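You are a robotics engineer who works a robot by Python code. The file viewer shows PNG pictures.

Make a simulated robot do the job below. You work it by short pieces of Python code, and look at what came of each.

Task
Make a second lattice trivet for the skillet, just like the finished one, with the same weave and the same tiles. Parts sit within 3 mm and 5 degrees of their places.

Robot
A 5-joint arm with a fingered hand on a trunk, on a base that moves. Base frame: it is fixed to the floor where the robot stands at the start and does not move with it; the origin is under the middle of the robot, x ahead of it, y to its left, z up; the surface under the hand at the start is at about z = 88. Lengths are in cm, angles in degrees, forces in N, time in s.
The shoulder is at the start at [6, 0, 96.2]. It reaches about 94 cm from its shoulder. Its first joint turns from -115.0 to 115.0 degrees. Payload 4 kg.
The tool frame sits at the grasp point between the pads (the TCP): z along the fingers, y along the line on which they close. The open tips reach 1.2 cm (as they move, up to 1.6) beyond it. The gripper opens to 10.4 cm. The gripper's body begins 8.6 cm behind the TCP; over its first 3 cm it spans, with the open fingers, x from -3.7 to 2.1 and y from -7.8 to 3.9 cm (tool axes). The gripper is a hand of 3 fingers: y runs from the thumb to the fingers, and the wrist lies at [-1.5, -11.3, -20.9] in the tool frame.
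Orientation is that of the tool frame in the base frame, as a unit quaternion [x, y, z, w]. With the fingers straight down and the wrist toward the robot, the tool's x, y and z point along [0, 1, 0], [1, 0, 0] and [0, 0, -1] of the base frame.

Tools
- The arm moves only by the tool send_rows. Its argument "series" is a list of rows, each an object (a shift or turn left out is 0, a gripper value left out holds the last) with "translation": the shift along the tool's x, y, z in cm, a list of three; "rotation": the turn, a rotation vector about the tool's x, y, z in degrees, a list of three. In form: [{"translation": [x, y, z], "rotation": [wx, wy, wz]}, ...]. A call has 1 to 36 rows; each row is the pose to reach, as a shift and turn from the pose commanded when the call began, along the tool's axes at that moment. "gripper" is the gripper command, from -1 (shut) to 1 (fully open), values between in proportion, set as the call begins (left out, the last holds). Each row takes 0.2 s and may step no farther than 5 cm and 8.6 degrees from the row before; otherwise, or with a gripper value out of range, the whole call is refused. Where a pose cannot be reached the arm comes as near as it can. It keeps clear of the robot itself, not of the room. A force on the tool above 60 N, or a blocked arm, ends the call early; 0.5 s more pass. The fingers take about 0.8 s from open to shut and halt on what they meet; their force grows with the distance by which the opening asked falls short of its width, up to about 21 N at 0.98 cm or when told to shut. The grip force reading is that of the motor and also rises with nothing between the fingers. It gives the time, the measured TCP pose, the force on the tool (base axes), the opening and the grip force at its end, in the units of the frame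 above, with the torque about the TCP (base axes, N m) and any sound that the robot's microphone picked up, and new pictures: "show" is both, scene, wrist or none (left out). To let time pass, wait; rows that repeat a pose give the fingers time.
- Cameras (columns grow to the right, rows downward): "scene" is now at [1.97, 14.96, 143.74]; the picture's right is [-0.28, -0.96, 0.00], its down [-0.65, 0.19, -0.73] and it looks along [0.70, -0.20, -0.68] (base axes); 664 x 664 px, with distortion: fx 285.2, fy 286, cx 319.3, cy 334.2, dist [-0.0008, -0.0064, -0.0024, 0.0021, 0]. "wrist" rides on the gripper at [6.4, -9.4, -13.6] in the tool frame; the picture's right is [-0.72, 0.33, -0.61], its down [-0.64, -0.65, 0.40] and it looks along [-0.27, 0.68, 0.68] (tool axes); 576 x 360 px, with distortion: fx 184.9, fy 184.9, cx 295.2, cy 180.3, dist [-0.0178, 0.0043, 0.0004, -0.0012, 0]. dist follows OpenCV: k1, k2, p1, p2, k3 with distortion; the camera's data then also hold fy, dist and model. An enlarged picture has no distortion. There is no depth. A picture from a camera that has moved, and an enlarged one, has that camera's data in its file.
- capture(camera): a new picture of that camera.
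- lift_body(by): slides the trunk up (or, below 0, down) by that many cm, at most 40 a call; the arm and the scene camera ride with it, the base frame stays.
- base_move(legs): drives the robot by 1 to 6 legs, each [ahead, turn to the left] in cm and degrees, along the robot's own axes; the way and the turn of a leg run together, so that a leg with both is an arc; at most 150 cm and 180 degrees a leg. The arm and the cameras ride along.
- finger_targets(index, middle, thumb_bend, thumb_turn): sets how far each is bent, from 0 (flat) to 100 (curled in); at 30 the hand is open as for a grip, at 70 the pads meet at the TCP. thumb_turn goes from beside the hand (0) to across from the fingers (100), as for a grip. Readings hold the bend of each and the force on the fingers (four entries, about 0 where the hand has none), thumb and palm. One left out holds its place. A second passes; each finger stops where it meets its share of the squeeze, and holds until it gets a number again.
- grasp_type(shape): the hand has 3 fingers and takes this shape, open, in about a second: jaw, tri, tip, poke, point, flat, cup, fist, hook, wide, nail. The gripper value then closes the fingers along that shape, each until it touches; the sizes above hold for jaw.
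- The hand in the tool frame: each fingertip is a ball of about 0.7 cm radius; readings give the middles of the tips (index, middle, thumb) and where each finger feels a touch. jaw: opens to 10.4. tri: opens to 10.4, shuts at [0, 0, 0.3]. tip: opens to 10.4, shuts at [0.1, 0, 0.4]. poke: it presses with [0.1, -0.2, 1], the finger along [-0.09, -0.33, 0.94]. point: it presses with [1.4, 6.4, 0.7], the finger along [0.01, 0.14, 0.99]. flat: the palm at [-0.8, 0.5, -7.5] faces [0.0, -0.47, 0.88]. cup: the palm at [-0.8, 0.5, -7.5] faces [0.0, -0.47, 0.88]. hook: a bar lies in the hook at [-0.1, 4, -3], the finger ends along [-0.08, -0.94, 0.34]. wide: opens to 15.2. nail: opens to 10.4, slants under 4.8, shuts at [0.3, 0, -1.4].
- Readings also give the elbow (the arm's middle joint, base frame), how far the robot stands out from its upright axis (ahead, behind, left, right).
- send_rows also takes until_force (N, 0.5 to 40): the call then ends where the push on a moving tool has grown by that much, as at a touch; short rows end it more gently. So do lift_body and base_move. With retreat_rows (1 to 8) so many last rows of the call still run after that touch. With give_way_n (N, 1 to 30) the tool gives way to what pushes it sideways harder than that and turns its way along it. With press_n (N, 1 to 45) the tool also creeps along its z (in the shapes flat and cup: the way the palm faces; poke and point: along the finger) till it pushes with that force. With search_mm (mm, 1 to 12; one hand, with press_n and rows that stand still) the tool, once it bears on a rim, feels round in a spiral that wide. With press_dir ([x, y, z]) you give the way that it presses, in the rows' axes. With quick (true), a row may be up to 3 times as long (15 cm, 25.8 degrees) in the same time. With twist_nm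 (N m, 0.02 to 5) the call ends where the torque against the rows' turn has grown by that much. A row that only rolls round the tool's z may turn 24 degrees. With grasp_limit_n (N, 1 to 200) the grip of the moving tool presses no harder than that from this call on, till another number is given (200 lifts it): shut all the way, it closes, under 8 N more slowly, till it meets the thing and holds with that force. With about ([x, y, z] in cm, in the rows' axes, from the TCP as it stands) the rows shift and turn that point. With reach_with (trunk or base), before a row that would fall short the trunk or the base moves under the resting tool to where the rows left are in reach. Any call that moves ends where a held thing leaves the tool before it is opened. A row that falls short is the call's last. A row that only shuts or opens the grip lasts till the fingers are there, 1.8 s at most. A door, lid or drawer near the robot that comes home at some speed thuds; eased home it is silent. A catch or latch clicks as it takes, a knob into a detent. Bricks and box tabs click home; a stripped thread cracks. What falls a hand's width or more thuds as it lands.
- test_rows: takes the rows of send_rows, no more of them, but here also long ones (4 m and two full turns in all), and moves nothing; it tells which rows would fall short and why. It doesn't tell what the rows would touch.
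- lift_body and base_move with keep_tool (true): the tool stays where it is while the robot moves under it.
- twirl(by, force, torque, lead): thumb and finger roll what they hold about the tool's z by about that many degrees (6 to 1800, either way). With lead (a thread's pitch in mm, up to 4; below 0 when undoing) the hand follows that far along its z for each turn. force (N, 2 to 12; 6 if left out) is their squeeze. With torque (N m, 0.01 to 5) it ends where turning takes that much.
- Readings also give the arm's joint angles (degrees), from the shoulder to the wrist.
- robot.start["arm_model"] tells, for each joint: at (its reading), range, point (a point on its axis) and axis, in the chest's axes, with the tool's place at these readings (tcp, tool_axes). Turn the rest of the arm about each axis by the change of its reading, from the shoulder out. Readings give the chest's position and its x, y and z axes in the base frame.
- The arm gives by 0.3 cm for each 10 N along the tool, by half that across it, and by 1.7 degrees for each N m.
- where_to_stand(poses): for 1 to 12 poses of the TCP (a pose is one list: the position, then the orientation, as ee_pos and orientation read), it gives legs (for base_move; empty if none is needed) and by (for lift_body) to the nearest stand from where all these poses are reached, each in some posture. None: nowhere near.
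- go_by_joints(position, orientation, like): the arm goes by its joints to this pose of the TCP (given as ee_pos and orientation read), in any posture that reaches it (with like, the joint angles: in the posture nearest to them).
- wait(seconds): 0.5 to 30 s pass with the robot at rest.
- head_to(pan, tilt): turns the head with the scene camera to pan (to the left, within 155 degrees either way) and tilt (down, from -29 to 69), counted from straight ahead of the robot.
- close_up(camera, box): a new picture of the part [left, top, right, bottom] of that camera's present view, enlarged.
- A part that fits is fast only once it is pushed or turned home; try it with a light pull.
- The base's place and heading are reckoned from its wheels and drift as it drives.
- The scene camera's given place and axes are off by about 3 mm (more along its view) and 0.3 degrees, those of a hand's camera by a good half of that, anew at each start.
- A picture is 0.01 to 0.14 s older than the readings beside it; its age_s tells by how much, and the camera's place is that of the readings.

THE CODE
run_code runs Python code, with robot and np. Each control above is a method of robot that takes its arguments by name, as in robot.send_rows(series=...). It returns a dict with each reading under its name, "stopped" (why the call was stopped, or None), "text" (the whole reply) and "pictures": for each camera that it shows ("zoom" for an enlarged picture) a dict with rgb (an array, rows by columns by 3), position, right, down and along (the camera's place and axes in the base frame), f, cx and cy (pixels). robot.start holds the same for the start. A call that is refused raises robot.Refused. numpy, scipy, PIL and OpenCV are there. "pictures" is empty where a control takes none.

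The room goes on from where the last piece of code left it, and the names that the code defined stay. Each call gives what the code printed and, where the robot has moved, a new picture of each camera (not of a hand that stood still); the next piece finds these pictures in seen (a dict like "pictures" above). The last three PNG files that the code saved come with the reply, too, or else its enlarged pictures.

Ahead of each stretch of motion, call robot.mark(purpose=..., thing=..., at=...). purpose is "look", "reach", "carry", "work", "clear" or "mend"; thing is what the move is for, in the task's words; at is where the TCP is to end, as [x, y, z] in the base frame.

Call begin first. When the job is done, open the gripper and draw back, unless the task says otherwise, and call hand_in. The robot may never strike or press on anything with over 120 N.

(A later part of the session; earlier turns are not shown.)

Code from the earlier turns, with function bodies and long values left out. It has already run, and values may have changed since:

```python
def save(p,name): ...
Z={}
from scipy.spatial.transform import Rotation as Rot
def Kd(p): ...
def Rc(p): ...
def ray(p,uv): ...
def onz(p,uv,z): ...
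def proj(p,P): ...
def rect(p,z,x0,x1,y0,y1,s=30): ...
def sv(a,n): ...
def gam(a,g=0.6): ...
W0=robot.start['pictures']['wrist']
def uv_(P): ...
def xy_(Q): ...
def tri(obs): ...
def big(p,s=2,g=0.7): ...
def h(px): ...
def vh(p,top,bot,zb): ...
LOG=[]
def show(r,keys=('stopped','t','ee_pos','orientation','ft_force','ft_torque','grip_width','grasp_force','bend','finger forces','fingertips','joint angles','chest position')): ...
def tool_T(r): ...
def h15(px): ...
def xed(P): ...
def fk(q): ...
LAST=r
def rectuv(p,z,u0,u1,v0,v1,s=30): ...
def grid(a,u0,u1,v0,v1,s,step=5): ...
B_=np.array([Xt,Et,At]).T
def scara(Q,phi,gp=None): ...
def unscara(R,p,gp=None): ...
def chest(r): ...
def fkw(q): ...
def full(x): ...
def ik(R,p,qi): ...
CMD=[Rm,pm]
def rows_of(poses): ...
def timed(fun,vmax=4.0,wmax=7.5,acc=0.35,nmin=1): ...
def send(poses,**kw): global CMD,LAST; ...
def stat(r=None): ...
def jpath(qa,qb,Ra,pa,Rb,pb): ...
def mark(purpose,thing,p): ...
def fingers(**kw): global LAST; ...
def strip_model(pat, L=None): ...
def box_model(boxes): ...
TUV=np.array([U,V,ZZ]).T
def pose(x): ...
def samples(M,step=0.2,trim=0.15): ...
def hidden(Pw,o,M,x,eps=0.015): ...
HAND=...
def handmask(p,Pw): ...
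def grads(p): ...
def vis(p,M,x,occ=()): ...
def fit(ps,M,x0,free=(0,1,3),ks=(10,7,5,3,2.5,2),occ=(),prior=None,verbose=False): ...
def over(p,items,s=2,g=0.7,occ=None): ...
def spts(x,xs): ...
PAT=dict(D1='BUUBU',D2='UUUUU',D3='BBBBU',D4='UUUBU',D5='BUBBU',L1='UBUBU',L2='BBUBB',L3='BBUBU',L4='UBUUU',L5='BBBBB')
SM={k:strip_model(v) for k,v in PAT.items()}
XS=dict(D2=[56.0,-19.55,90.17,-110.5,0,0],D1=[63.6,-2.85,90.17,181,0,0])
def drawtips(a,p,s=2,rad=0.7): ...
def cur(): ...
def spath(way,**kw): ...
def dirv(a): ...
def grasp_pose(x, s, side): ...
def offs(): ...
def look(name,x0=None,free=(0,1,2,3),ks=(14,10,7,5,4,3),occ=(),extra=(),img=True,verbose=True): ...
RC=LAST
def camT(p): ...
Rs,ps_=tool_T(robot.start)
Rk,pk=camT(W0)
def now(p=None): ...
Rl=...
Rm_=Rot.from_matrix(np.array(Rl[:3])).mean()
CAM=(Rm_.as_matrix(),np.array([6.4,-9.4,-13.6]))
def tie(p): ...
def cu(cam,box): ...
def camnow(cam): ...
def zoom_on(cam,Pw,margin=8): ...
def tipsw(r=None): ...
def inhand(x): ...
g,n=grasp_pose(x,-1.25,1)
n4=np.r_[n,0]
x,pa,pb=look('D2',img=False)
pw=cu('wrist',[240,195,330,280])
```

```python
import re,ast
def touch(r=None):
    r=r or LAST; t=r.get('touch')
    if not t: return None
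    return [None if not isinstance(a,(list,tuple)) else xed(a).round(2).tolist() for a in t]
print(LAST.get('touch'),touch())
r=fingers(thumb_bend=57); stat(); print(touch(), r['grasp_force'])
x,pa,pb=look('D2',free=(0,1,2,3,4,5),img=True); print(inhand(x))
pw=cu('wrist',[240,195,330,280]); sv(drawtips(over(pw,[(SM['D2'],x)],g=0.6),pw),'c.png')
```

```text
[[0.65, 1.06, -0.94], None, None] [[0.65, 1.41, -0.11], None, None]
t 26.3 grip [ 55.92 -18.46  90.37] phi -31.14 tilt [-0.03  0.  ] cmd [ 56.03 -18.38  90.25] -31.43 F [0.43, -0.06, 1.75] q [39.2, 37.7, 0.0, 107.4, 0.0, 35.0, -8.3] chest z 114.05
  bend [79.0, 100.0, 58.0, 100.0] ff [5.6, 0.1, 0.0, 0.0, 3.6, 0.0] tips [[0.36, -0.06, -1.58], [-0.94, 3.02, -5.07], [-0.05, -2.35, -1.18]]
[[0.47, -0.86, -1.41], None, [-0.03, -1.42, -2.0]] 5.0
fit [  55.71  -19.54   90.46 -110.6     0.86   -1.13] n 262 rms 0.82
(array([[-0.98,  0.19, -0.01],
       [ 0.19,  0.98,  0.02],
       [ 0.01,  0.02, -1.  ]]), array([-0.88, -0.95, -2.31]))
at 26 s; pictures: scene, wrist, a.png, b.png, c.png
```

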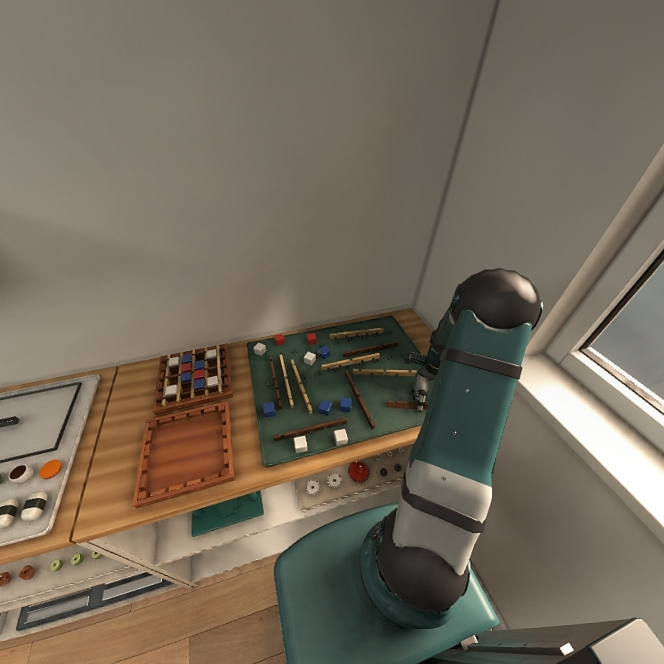

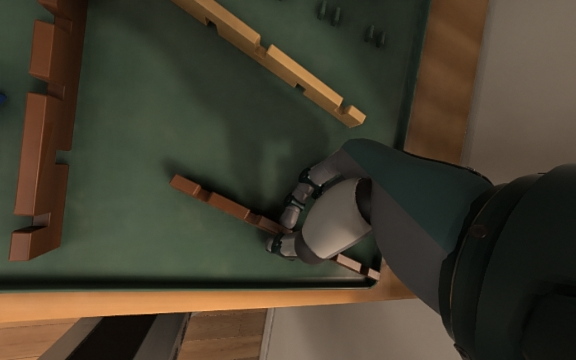

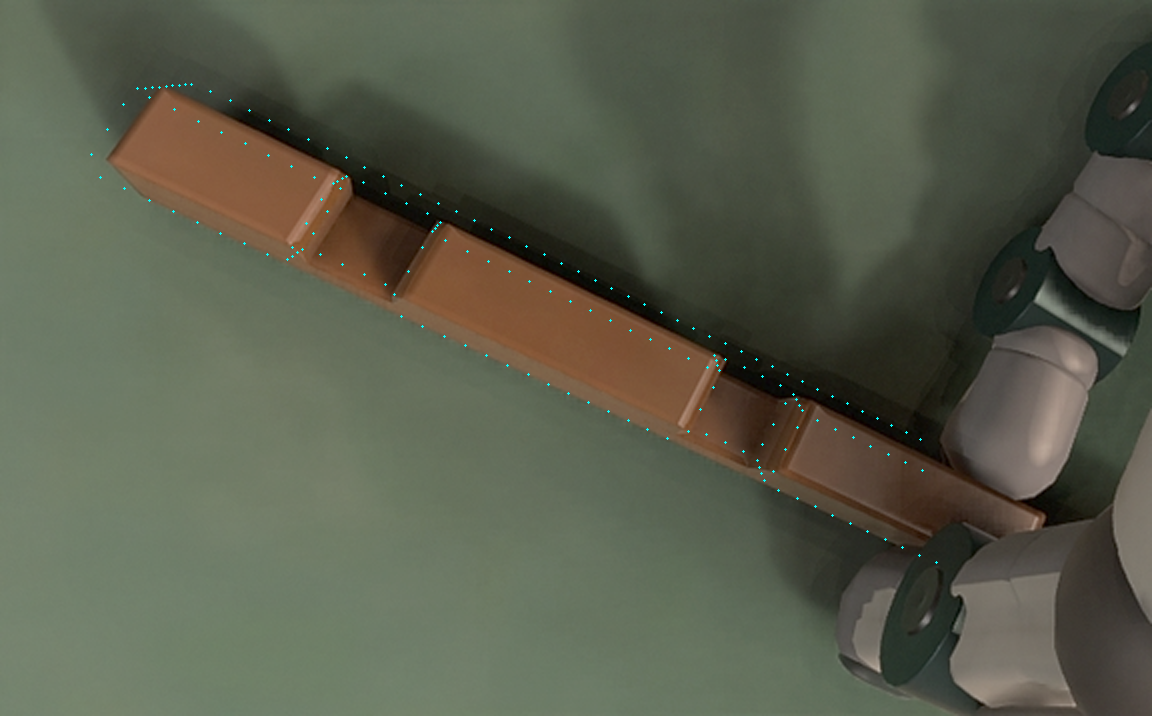

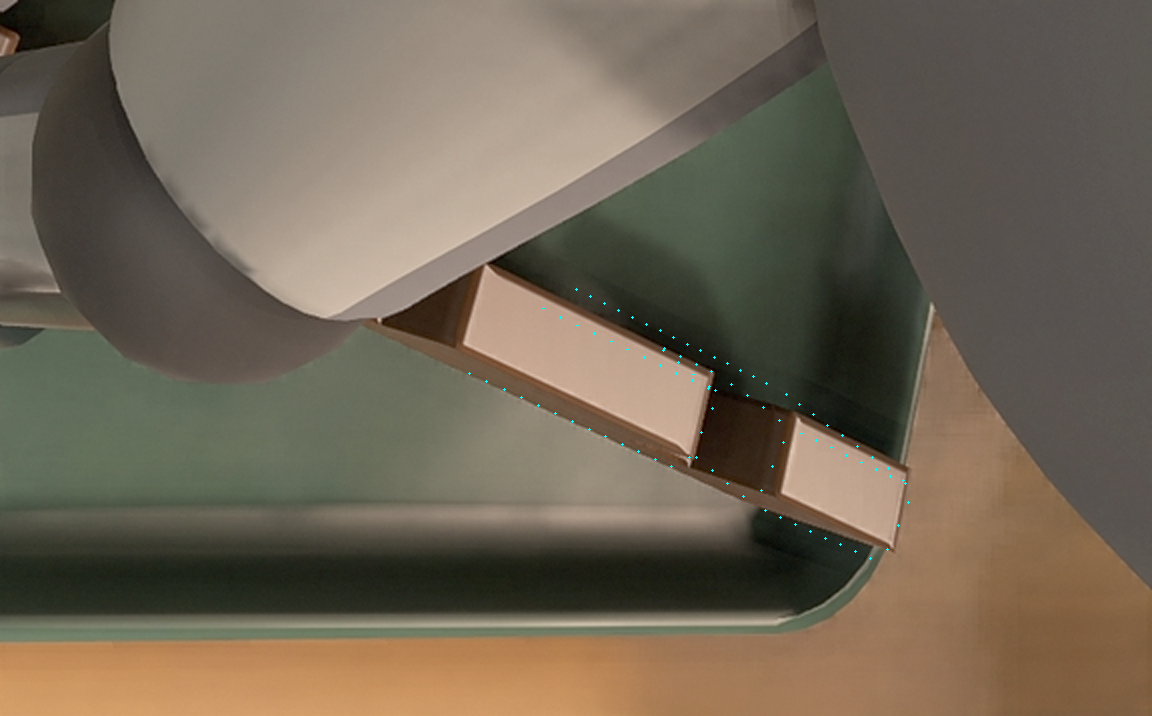

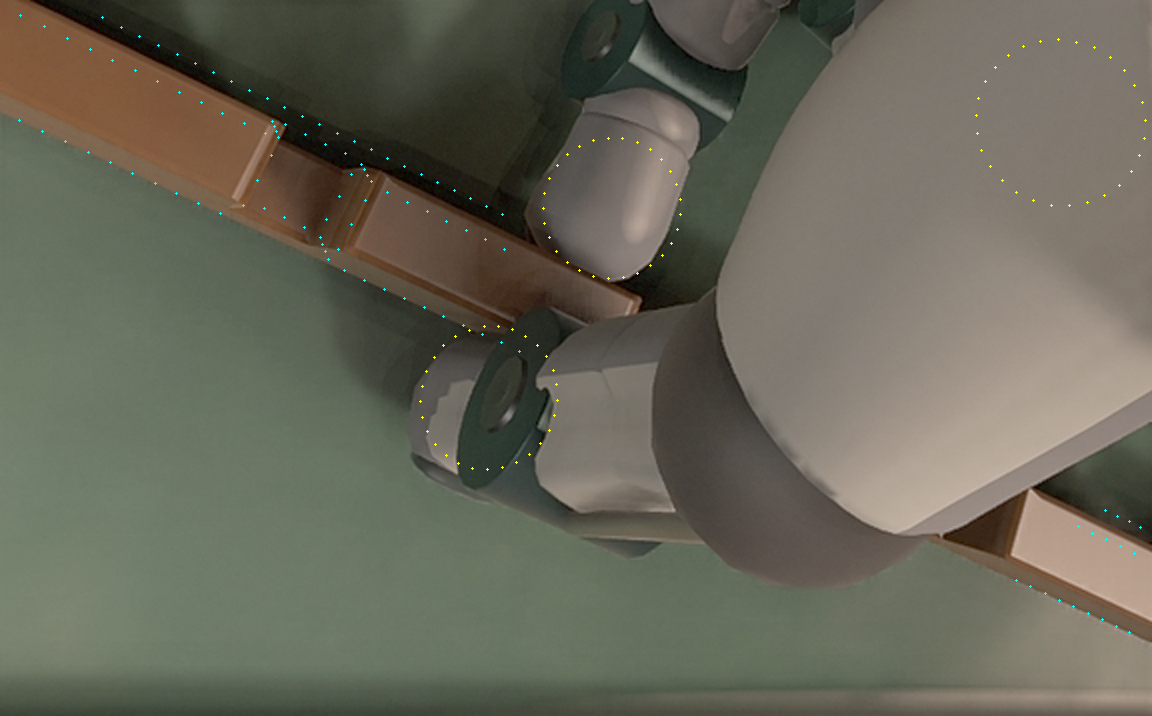

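```python
def from_hand(ih):
    R,p=CMD; Wm=R@B_; Ro=Wm@ih[0]; t=p+Wm@ih[1]
    return np.r_[uv_(t),Rot.from_matrix(TUV.T@Ro).as_euler('ZYX',degrees=True)]
x0=np.array([55.8,-19.6,90.3,-110.5,0,-13])
x,pa,pb=look('D2',x0,free=(0,1,2,3,4,5),img=False); IH=inhand(x); print(IH)
c=cur(); mark('carry','dark strip with five top notches',scara(c[:3]+[0,0,4],c[3])[1])
send(spath([c,c+[0,0,4,0]],vmax=1.2,acc=0.3)); stat(); print(touch())
x,pa,pb=look('D2',from_hand(IH),free=(0,1,2,3,4,5),ks=(25,16,10,7,5,4)); IH=inhand(x); print(IH)
```

```text
fit [  55.82  -19.57   90.56 -110.16    1.92  -12.43] n 219 rms 1.07
(array([[-0.98,  0.2 ,  0.01],
       [ 0.2 ,  0.96,  0.22],
       [ 0.03,  0.22, -0.98]]), array([-0.85, -0.84, -2.4 ]))
STOPPED stopped in row 6: the held thing left the tool; the commanded pose is now the measured one
t 27.8 grip [ 55.97 -18.35  92.59] phi -31.21 tilt [-0.15  0.1 ] cmd [ 55.97 -18.35  92.59] -31.21 F [-0.3, -0.5, 0.6] q [39.2, 34.6, 0.0, 107.7, 0.0, 37.9, -8.3] chest z 114.06
  bend [79.0, 100.0, 56.0, 100.0] ff [0.1, 0.0, 0.0, 0.0, 0.0, 0.0] tips [[0.47, -0.22, -1.57], [-0.94, 3.02, -5.07], [0.0, -2.29, -1.38]]
None
fit [  56.25  -19.24   93.07 -111.93    3.67  -11.95] n 267 rms 0.59
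(array([[-0.98,  0.17, -0.03],
       [ 0.16,  0.96,  0.21],
       [ 0.06,  0.2 , -0.98]]), array([-0.34, -0.58, -2.58]))
at 28 s; pictures: scene, wrist, a.png, b.png
```

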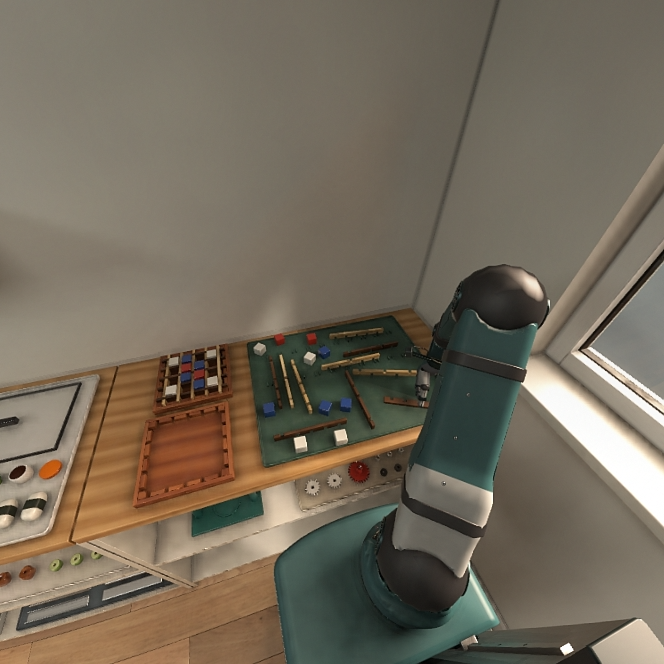

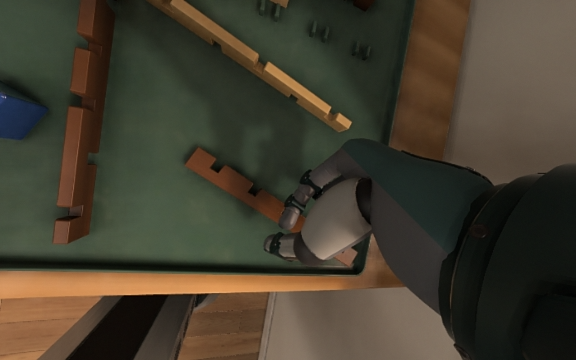

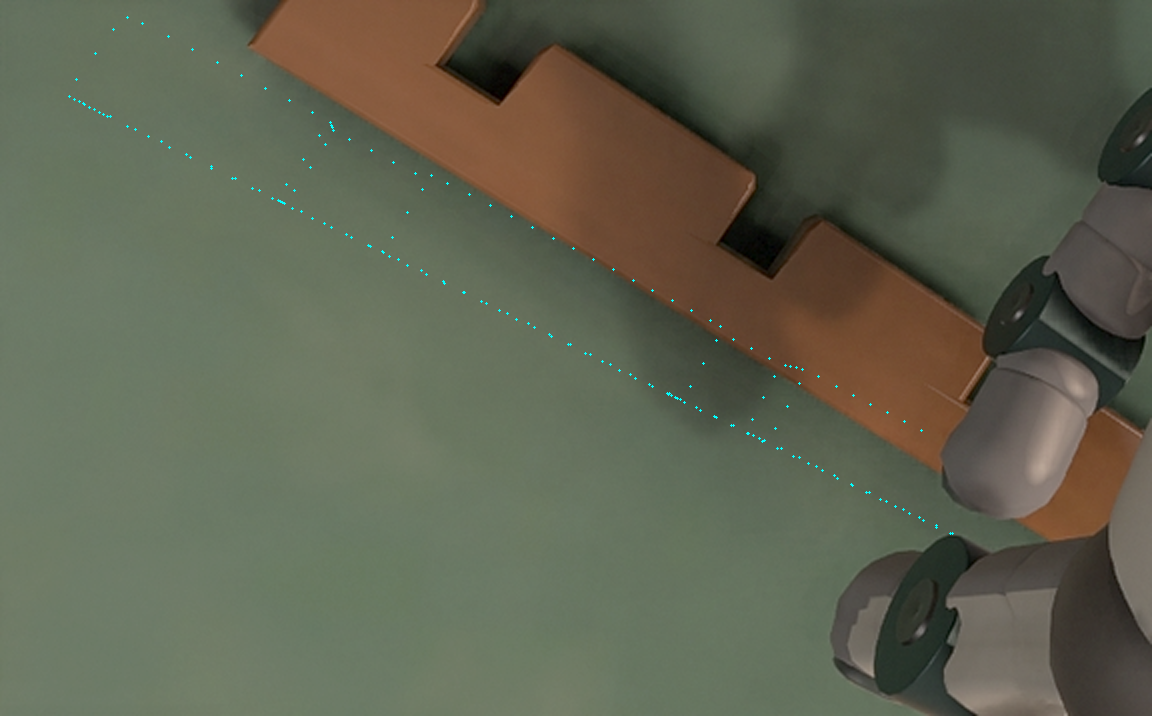

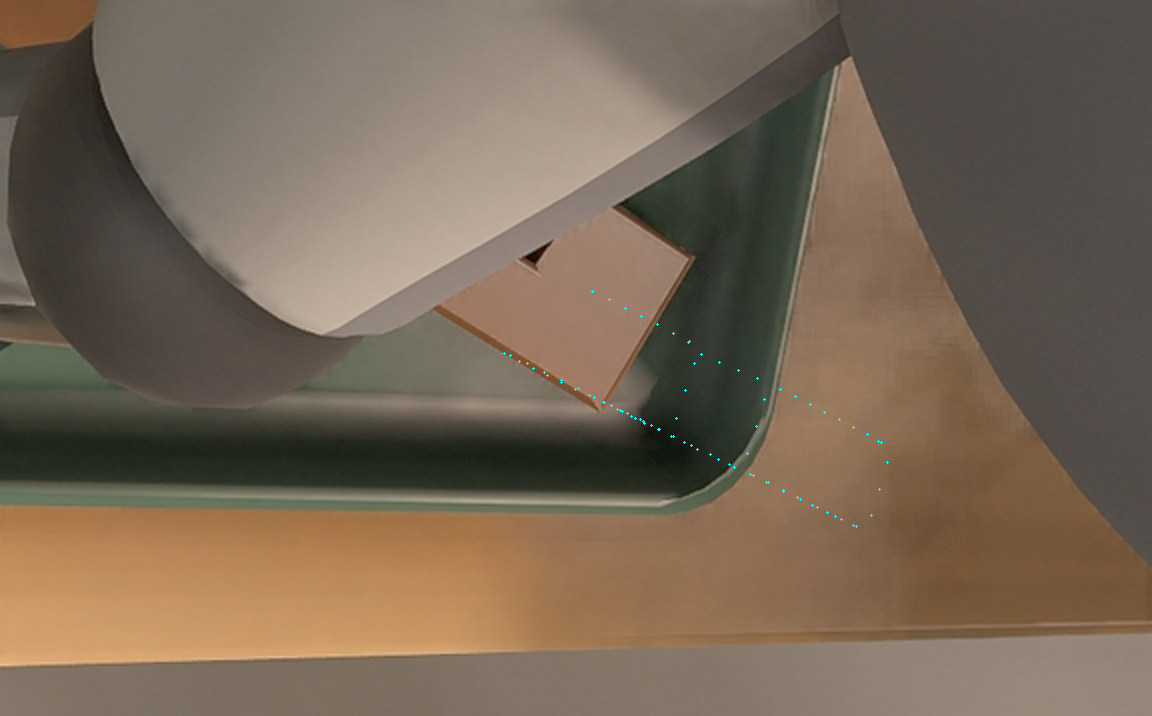

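```python
mark('mend','dark strip with five top notches',CMD[1])
r=fingers(index=75,thumb_bend=62,thumb_turn=67); stat()
r=fingers(thumb_bend=69,thumb_turn=67); stat(); print(touch())
ps=zoom_on('scene',np.r_[tipsw(),tipsw()+[3,0,3]],10)
sv(drawtips(big(ps,2,0.6),ps),'a.png')
pw=cu('wrist',[220,140,380,270]); sv(drawtips(big(pw,2,0.6),pw),'b.png')
```

```text
t 29.1 grip [ 55.94 -18.34  92.61] phi -31.11 tilt [-0.12  0.12] cmd [ 55.97 -18.35  92.59] -31.21 F [-0.03, -0.08, -0.06] q [39.2, 34.6, 0.0, 107.7, 0.0, 37.9, -8.3] chest z 114.05
  bend [75.0, 100.0, 63.0, 87.0] ff [0.0, 0.0, 0.0, 0.0, 0.0, 0.0] tips [[0.47, -0.06, -0.58], [-0.94, 3.02, -5.07], [2.41, -1.72, -1.04]]
t 30.4 grip [ 55.94 -18.34  92.6 ] phi -31.11 tilt [-0.12  0.12] cmd [ 55.97 -18.35  92.59] -31.21 F [-0.07, 0.05, 0.22] q [39.2, 34.6, 0.0, 107.7, 0.0, 37.9, -8.3] chest z 114.05
  bend [75.0, 100.0, 69.0, 75.0] ff [0.0, 0.1, 0.0, 0.0, 0.0, 0.2] tips [[0.47, -0.06, -0.58], [-0.94, 3.02, -5.07], [3.89, -0.79, -0.87]]
None
at 30 s; pictures: scene, wrist, a.png, b.png
```

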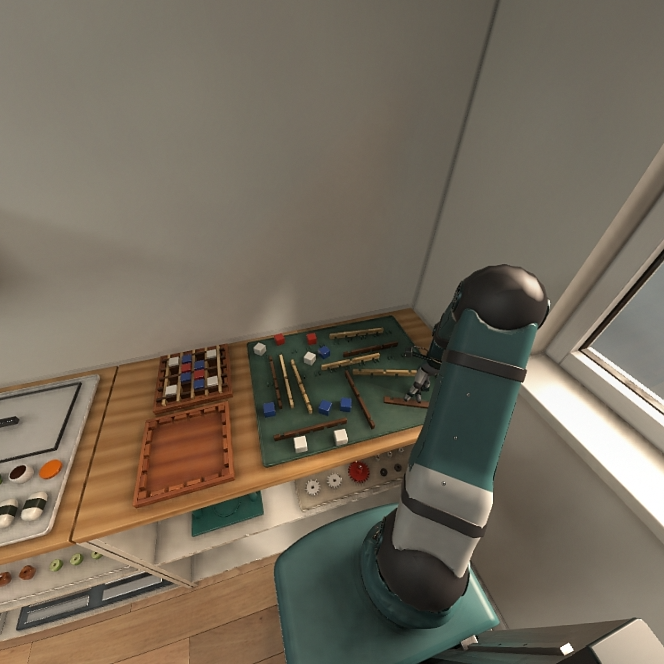

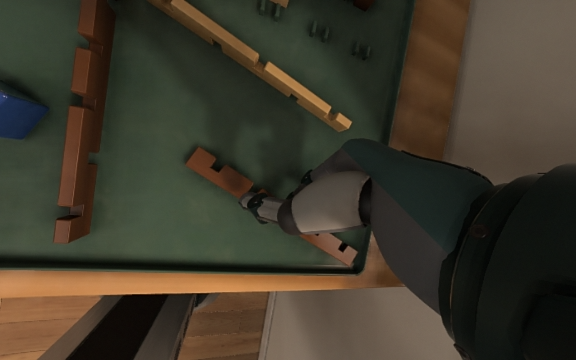

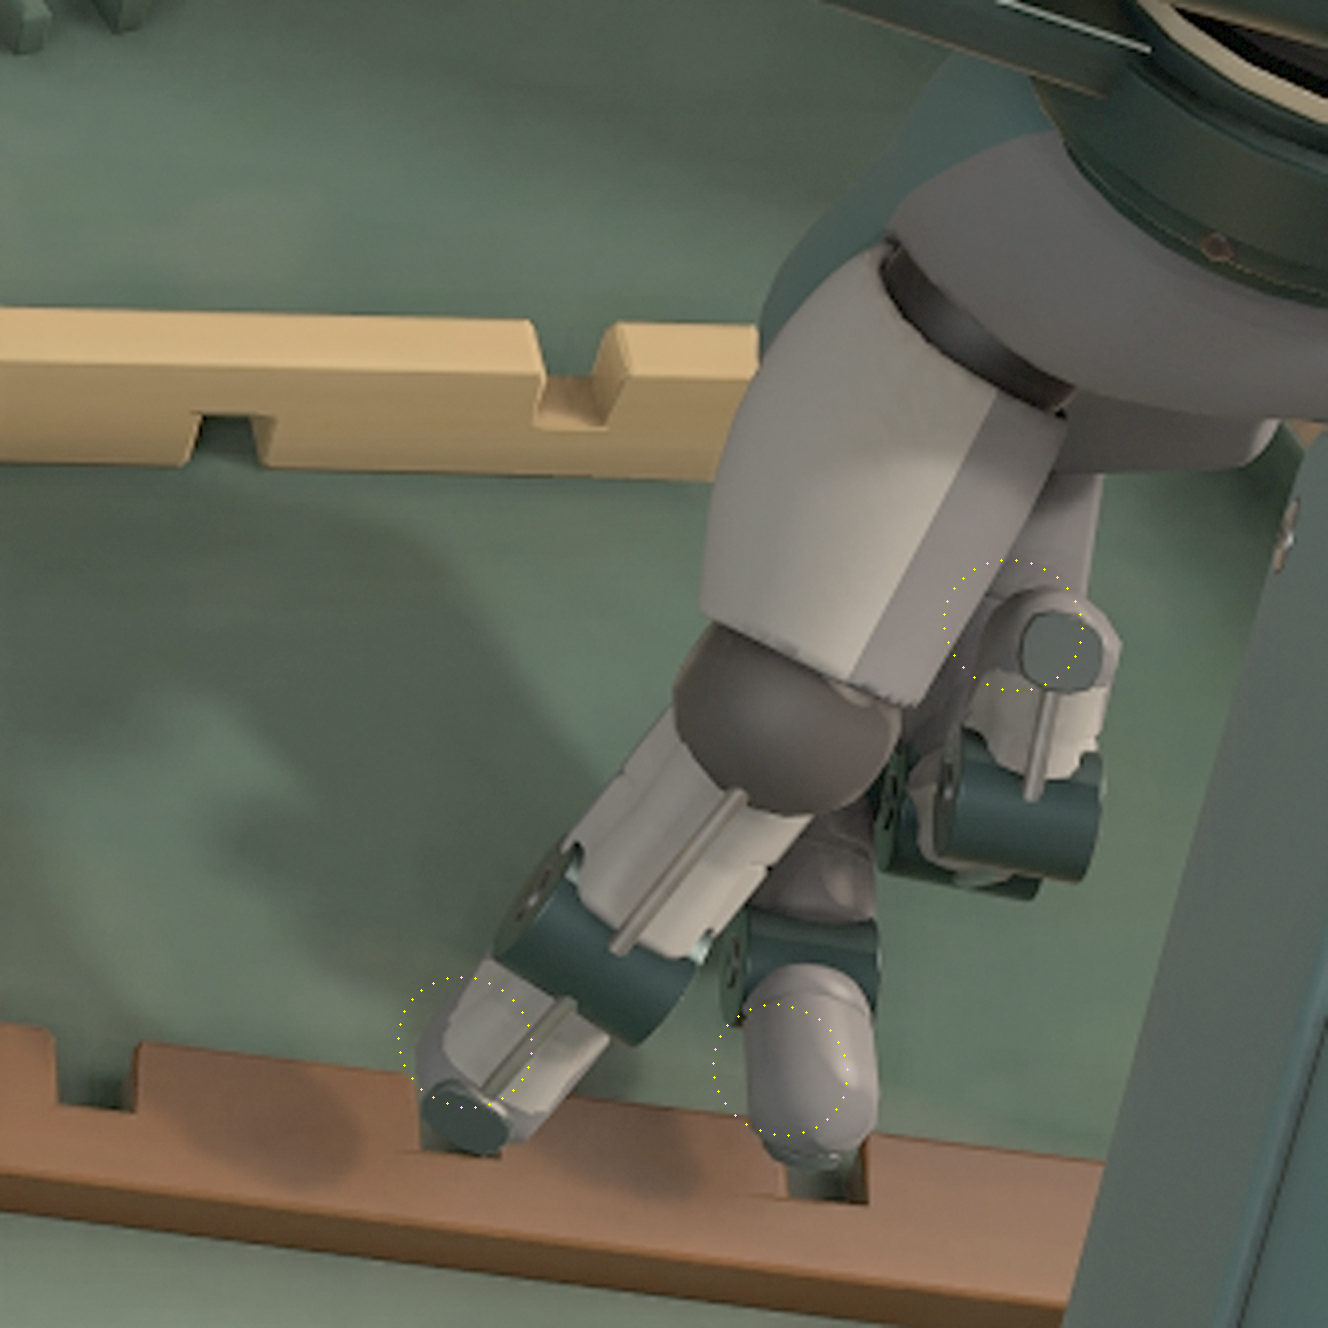

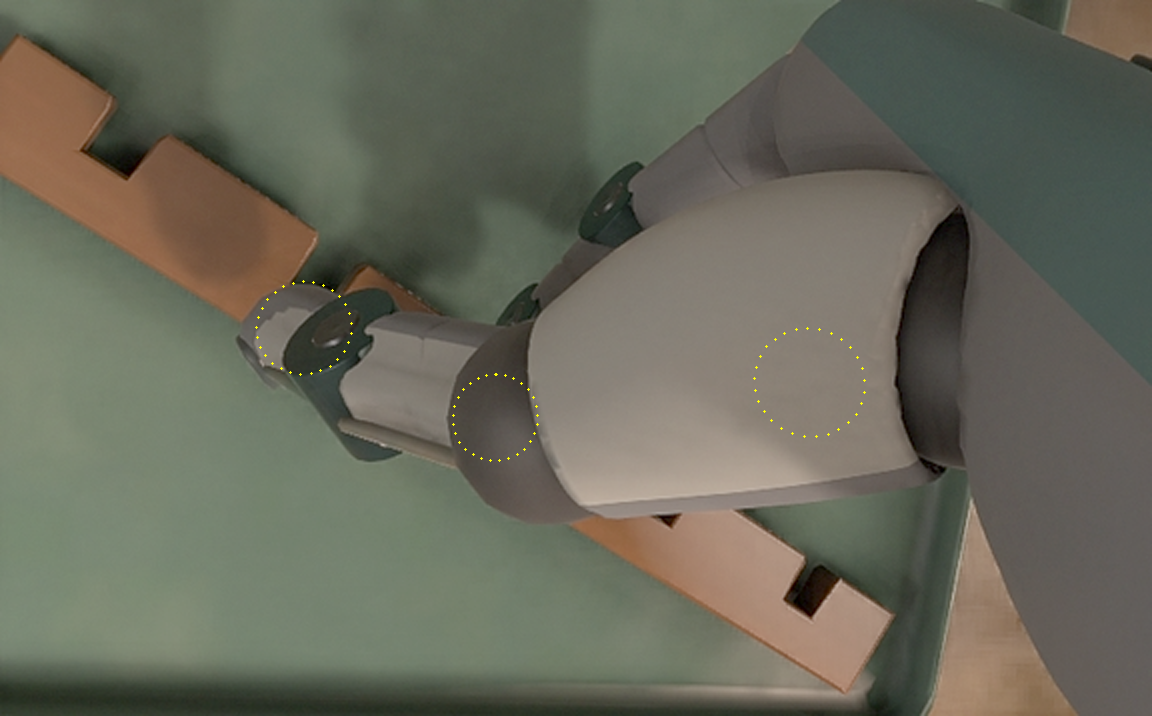

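```python
HAND0=HAND.copy()
HAND=np.array([[576,150],[470,160],[400,150],[352,134],[335,148],[300,168],[288,190],[262,188],[240,190],[233,204],[255,226],[290,238],[340,238],[368,235],[400,270],[436,320],[445,360],[576,360]],float)
x0=np.array([57.6,-20.0,88.65,-110.5,0,-90])
pa=cu('wrist',[170,135,290,215]); pb=cu('wrist',[290,215,380,275])
A=uv_(onz(pa,h([[0,0]]),89.05))
xf=fit([pa,pb],SM['D2'],x0,free=(0,1,3),ks=(40,30,20,14,10,7,5,3),verbose=True)
xf=fit([pa,pb],SM['D2'],xf,free=(0,1,2,3),ks=(5,4,3),verbose=True)
sv(over(pa,[(SM['D2'],xf)]),'a.png'); sv(over(pb,[(SM['D2'],xf)]),'b.png')
```

```text
fit [  57.61  -19.74   88.65 -115.55    0.    -90.  ] n 218 rms 0.99
fit [  57.57  -19.8    88.54 -115.56    0.    -90.  ] n 216 rms 0.83
at 30 s; pictures: a.png, b.png
```

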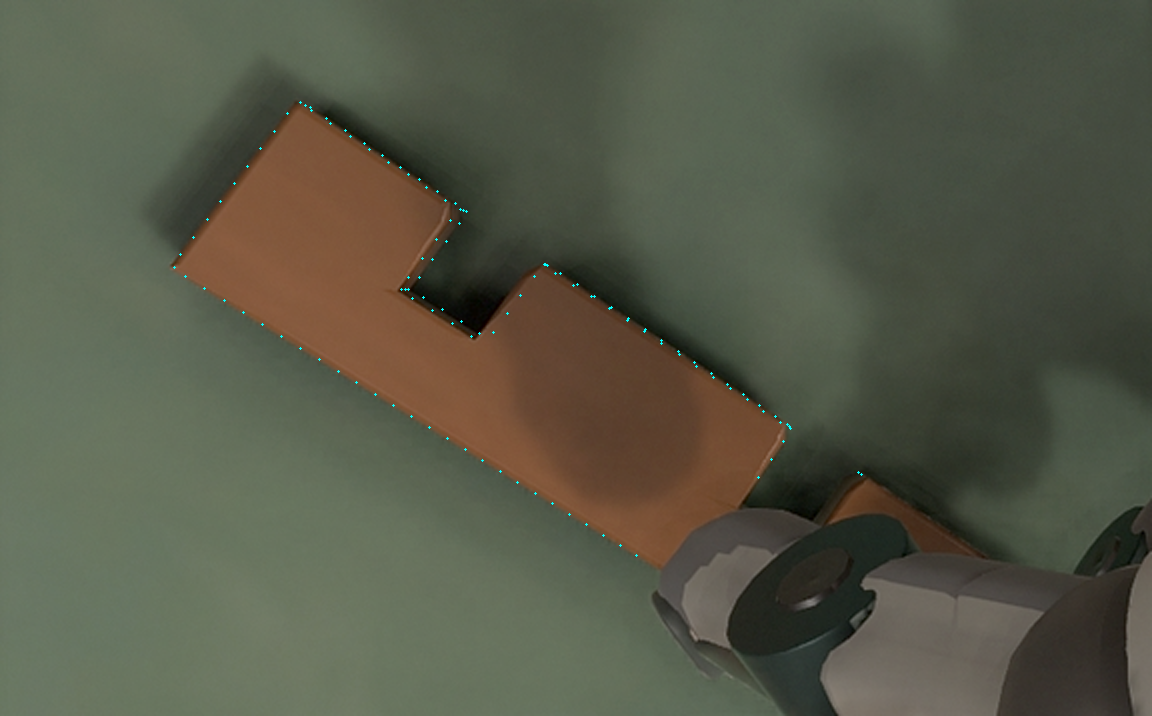

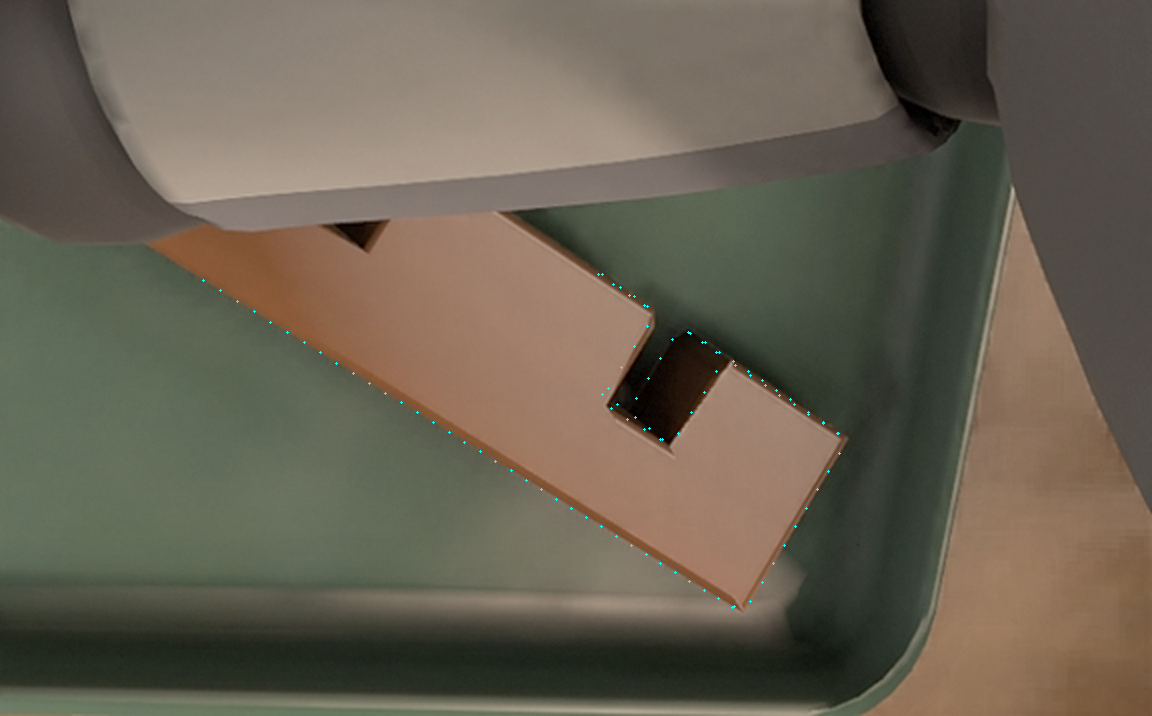

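```python
NW=0.92; SM={k:strip_model(v) for k,v in PAT.items()}
GP=np.array([-1.1,6.6,4.85])
nf=dirv(-25.56); cf=np.array([57.57,-19.8,0])
hov=np.r_[cf+1.4*nf+[0,0,92.0],-25.56]
c=cur(); print(c)
mark('mend','fallen dark strip',scara(hov[:3],hov[3])[1])
send(spath([c,c+[0,0,3,0],hov])); 
robot.grasp_type(shape='jaw')
r=fingers(index=6,middle=17); stat()
HAND=np.array([[576,150],[470,160],[400,150],[352,134],[318,136],[308,146],[308,166],[318,176],[305,200],[294,232],[272,248],[256,268],[244,288],[252,299],[272,292],[300,272],[325,262],[368,238],[400,270],[436,320],[445,360],[576,360]],float)
pw=cu('wrist',[220,90,420,260]); sv(drawtips(over(pw,[(SM['D2'],xf)],g=0.6),pw),'a.png')
```

```text
[ 61.98 -23.6   85.62 -31.21]
t 34.3 grip [ 58.78 -20.53  92.24] phi -25.65 tilt [ 0.28 -0.2 ] cmd [ 58.83 -20.4   92.  ] -25.56 F [0.17, -0.11, 0.07] q [38.9, 21.5, 0.0, 116.2, 0.0, 42.1, -13.5] chest z 114.05
  bend [16.0, 17.0, 23.0, 98.0] ff [0.0, 0.0, 0.0, 0.1, 0.0, 0.1] tips [[0.92, 6.86, 4.02], [-1.09, 6.68, 4.75], [0.04, -4.84, -3.52]]
at 34 s; pictures: scene, wrist, a.png
```

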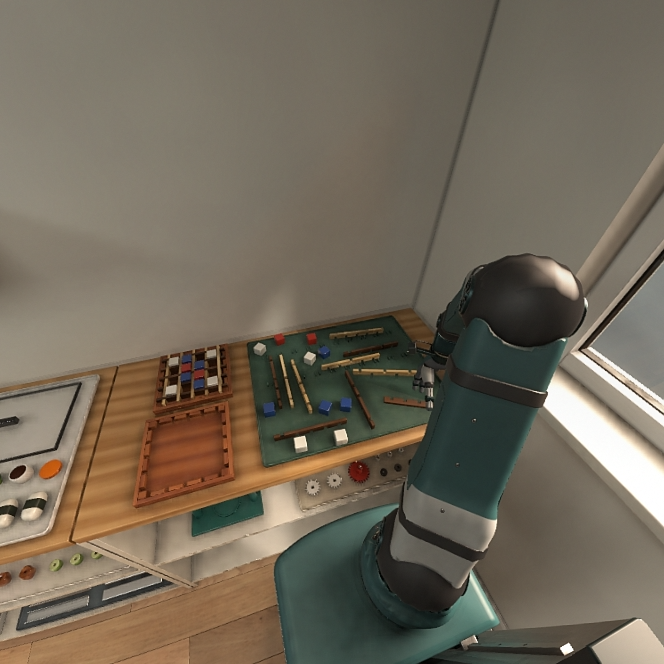

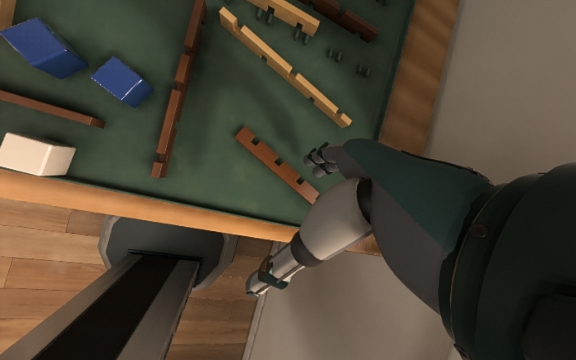

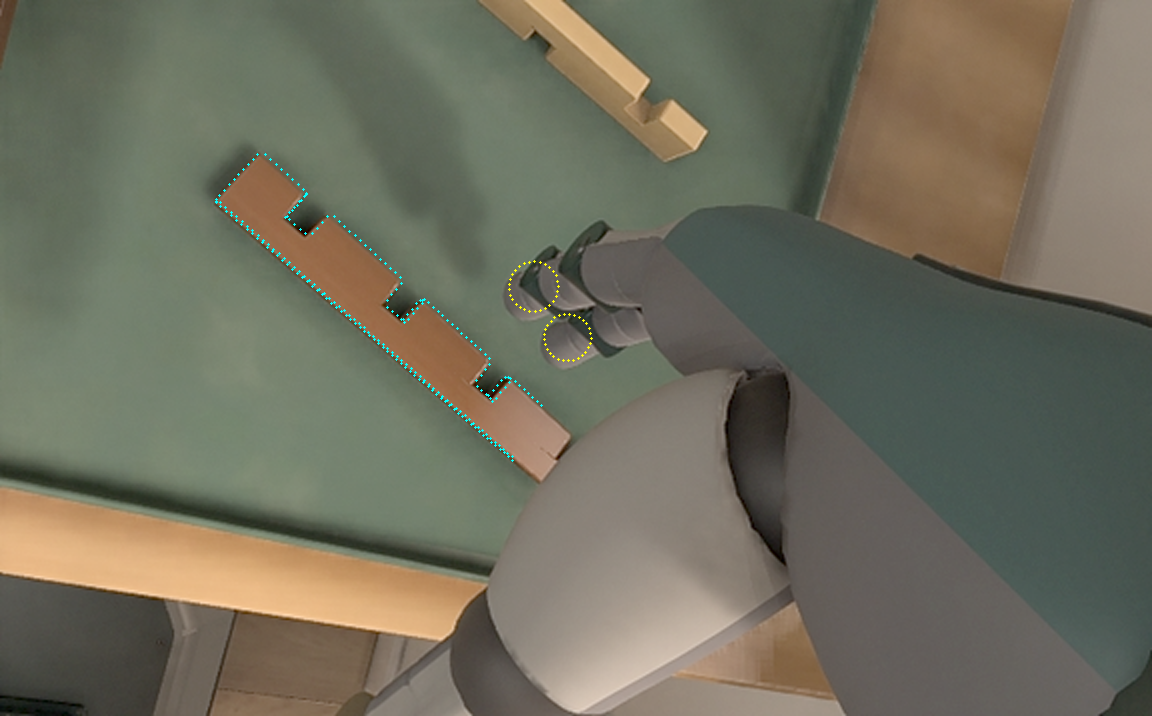

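```python
lo=np.r_[cf+1.2*nf+[0,0,88.8],-25.56]
mark('mend','fallen dark strip',scara(lo[:3],lo[3])[1])
send(spath([cur(),lo+[0,0,0.6,0]],vmax=1.5)); 
send(spath([cur(),lo],vmax=0.2,acc=0.2),until_force=1.5); stat(); print(touch())
pw=cu('wrist',[230,100,390,230]); x=fit([pw],SM['D2'],xf,free=(0,1,2,3),verbose=True); print(inhand(x))
sv(drawtips(over(pw,[(SM['D2'],x)],g=0.6),pw),'a.png')
```

```text
STOPPED stopped in row 7: the force on the tool changed by as much as was asked; the commanded pose now lies on the row's line, as far along as the tool got
t 37.6 grip [ 58.71 -20.28  89.15] phi -25.75 tilt [ 0.26 -0.22] cmd [ 58.71 -20.28  89.15] -25.75 F [-0.1, -0.9, 1.5] q [39.0, 24.9, 0.0, 117.5, 0.0, 37.3, -13.6] chest z 114.06
  bend [6.0, 17.0, 23.0, 99.0] ff [0.0, 1.9, 0.0, 0.0, 0.0, 0.0] tips [[1.01, 8.18, 3.97], [-1.13, 6.49, 4.75], [0.04, -4.84, -3.52]]
[None, [-0.82, 6.81, 5.59], None]
fit [  57.63  -19.74   88.58 -115.42    0.    -90.  ] n 227 rms 0.46
(array([[-1.  ,  0.  ,  0.01],
       [ 0.01, -0.01,  1.  ],
       [ 0.  ,  1.  ,  0.01]]), array([-1.08,  5.38,  5.42]))
at 38 s; pictures: scene, wrist, a.png
```

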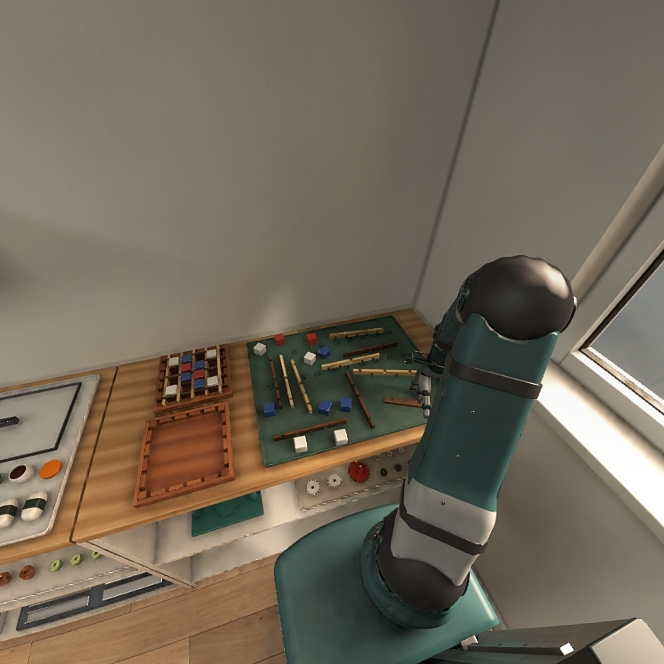

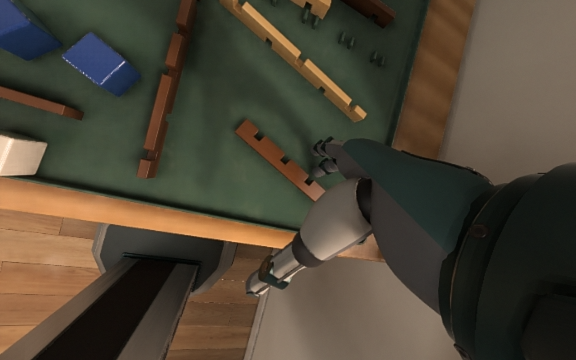

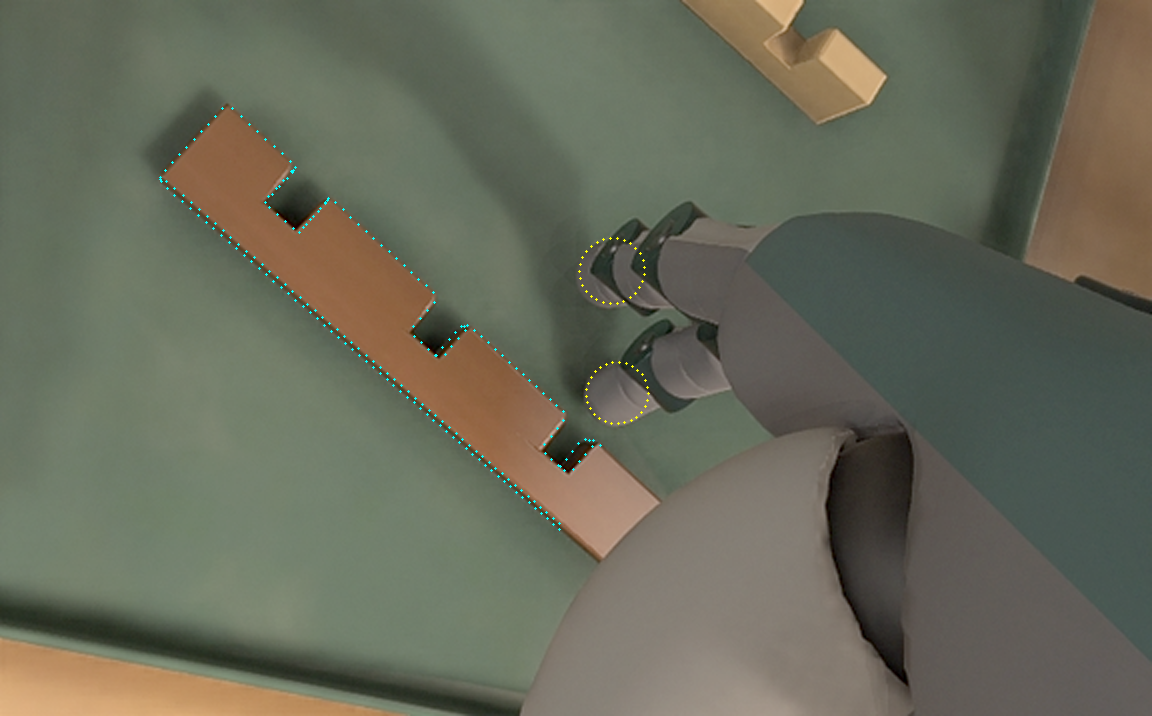

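```python
c0=cur(); 
def arc(pts,**kw): return spath([cur()]+[c0+np.r_[-a*nf+[0,0,b],0] for a,b in pts],**kw)
mark('mend','fallen dark strip',CMD[1]-1.9*xy_(nf)+[0,0,1.25])
send(arc([(0.15,0.1),(0.68,0.1),(1.1,0.52),(1.52,0.92),(1.95,1.25)],vmax=0.2,acc=0.15)); stat(); print(touch())
pw=cu('wrist',[220,105,380,235])
sv(drawtips(big(pw,2,0.6),pw),'a.png')
ps=zoom_on('scene',spts(xf,[-10.3,0]),10); sv(big(ps,1.5,0.6),'b.png')
```

```text
t 41.5 grip [ 56.87 -19.46  90.36] phi -25.69 tilt [-0.15  0.1 ] cmd [ 56.95 -19.44  90.4 ] -25.75 F [-0.6, -0.6, -0.6] q [39.5, 21.3, 0.0, 120.6, 0.0, 38.4, -14.2] chest z 114.05
  bend [6.0, 17.0, 33.0, 99.0] ff [0.0, 0.1, 0.1, 0.0, 0.1, 0.0] tips [[1.01, 8.18, 3.97], [-1.13, 6.49, 4.75], [0.04, -4.84, -3.52]]
None
at 42 s; pictures: scene, wrist, a.png, b.png
```

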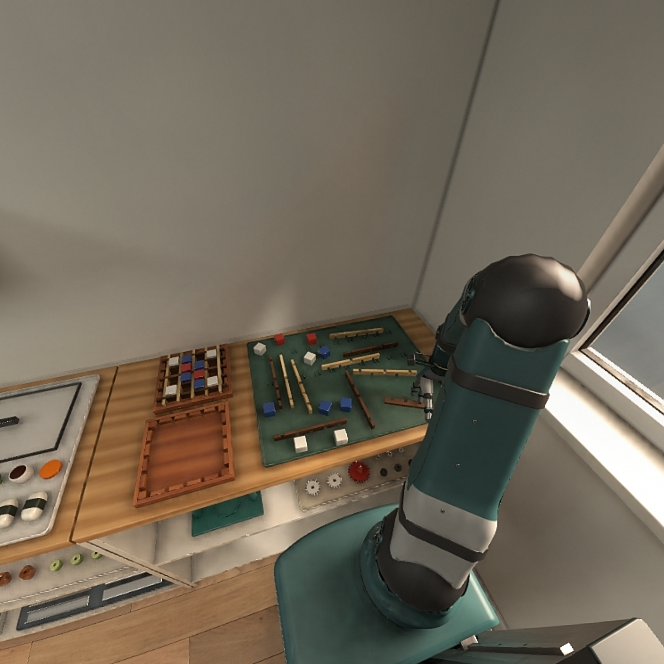

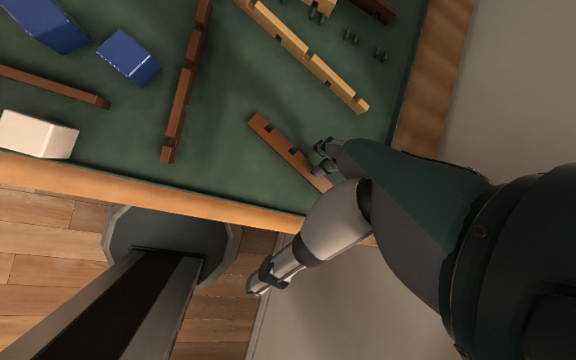

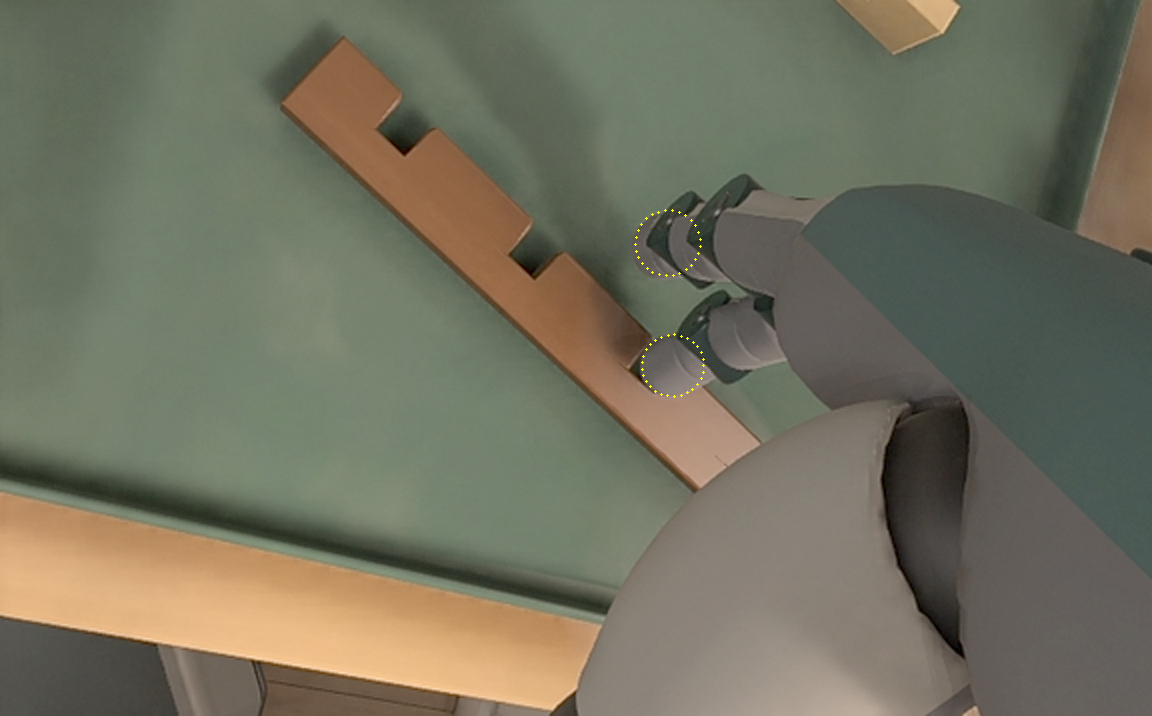

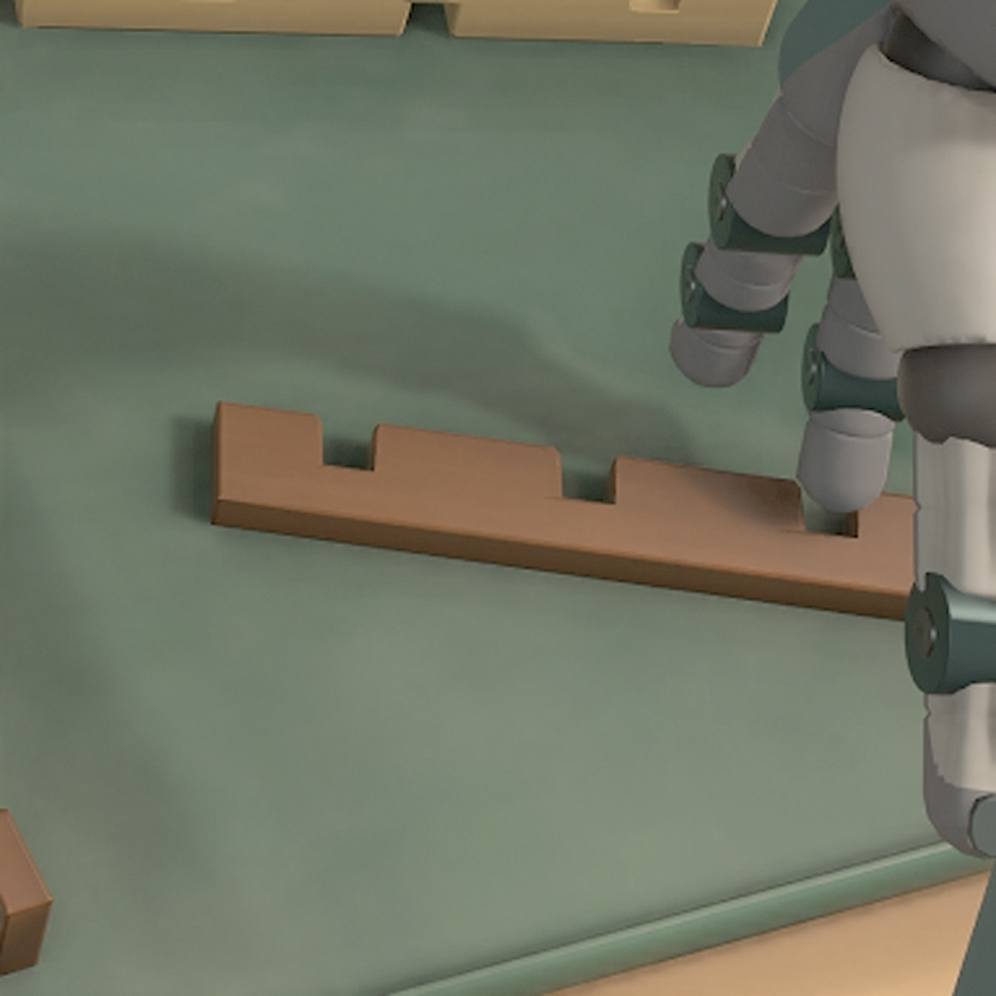

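```python
xf=fit([pw],SM['D2'],xf+np.r_[-0.4*nf,0,0,0],free=(0,1,3),ks=(20,14,10,7,5,3),verbose=True)
pr=cu('wrist',[180,170,310,250]); sv(big(pr,2,0.6),'a.png')
pq=zoom_on('scene',xy_([[49,-8,88],[53,-20,89],[49,-20,88]]),6); sv(big(pq,2,0.6),'b.png')
def uline(p,a,b):
    o=uv_(np.array(p['position'])); r=uv_(ray(p,[a,b])); return o,r
print(uv_(pr['position']),uv_(pq['position']))
for z in(88.15,88.6,89.0):
    img=rectuv(pr,z,48,54,-20,-8,60)
```

```text
fit [  57.31  -19.82   88.54 -116.23    0.    -90.  ] n 206 rms 0.53
[ 54.88 -10.11 111.77] [ 18.9   22.5  161.63]
at 42 s; pictures: a.png, b.png
```

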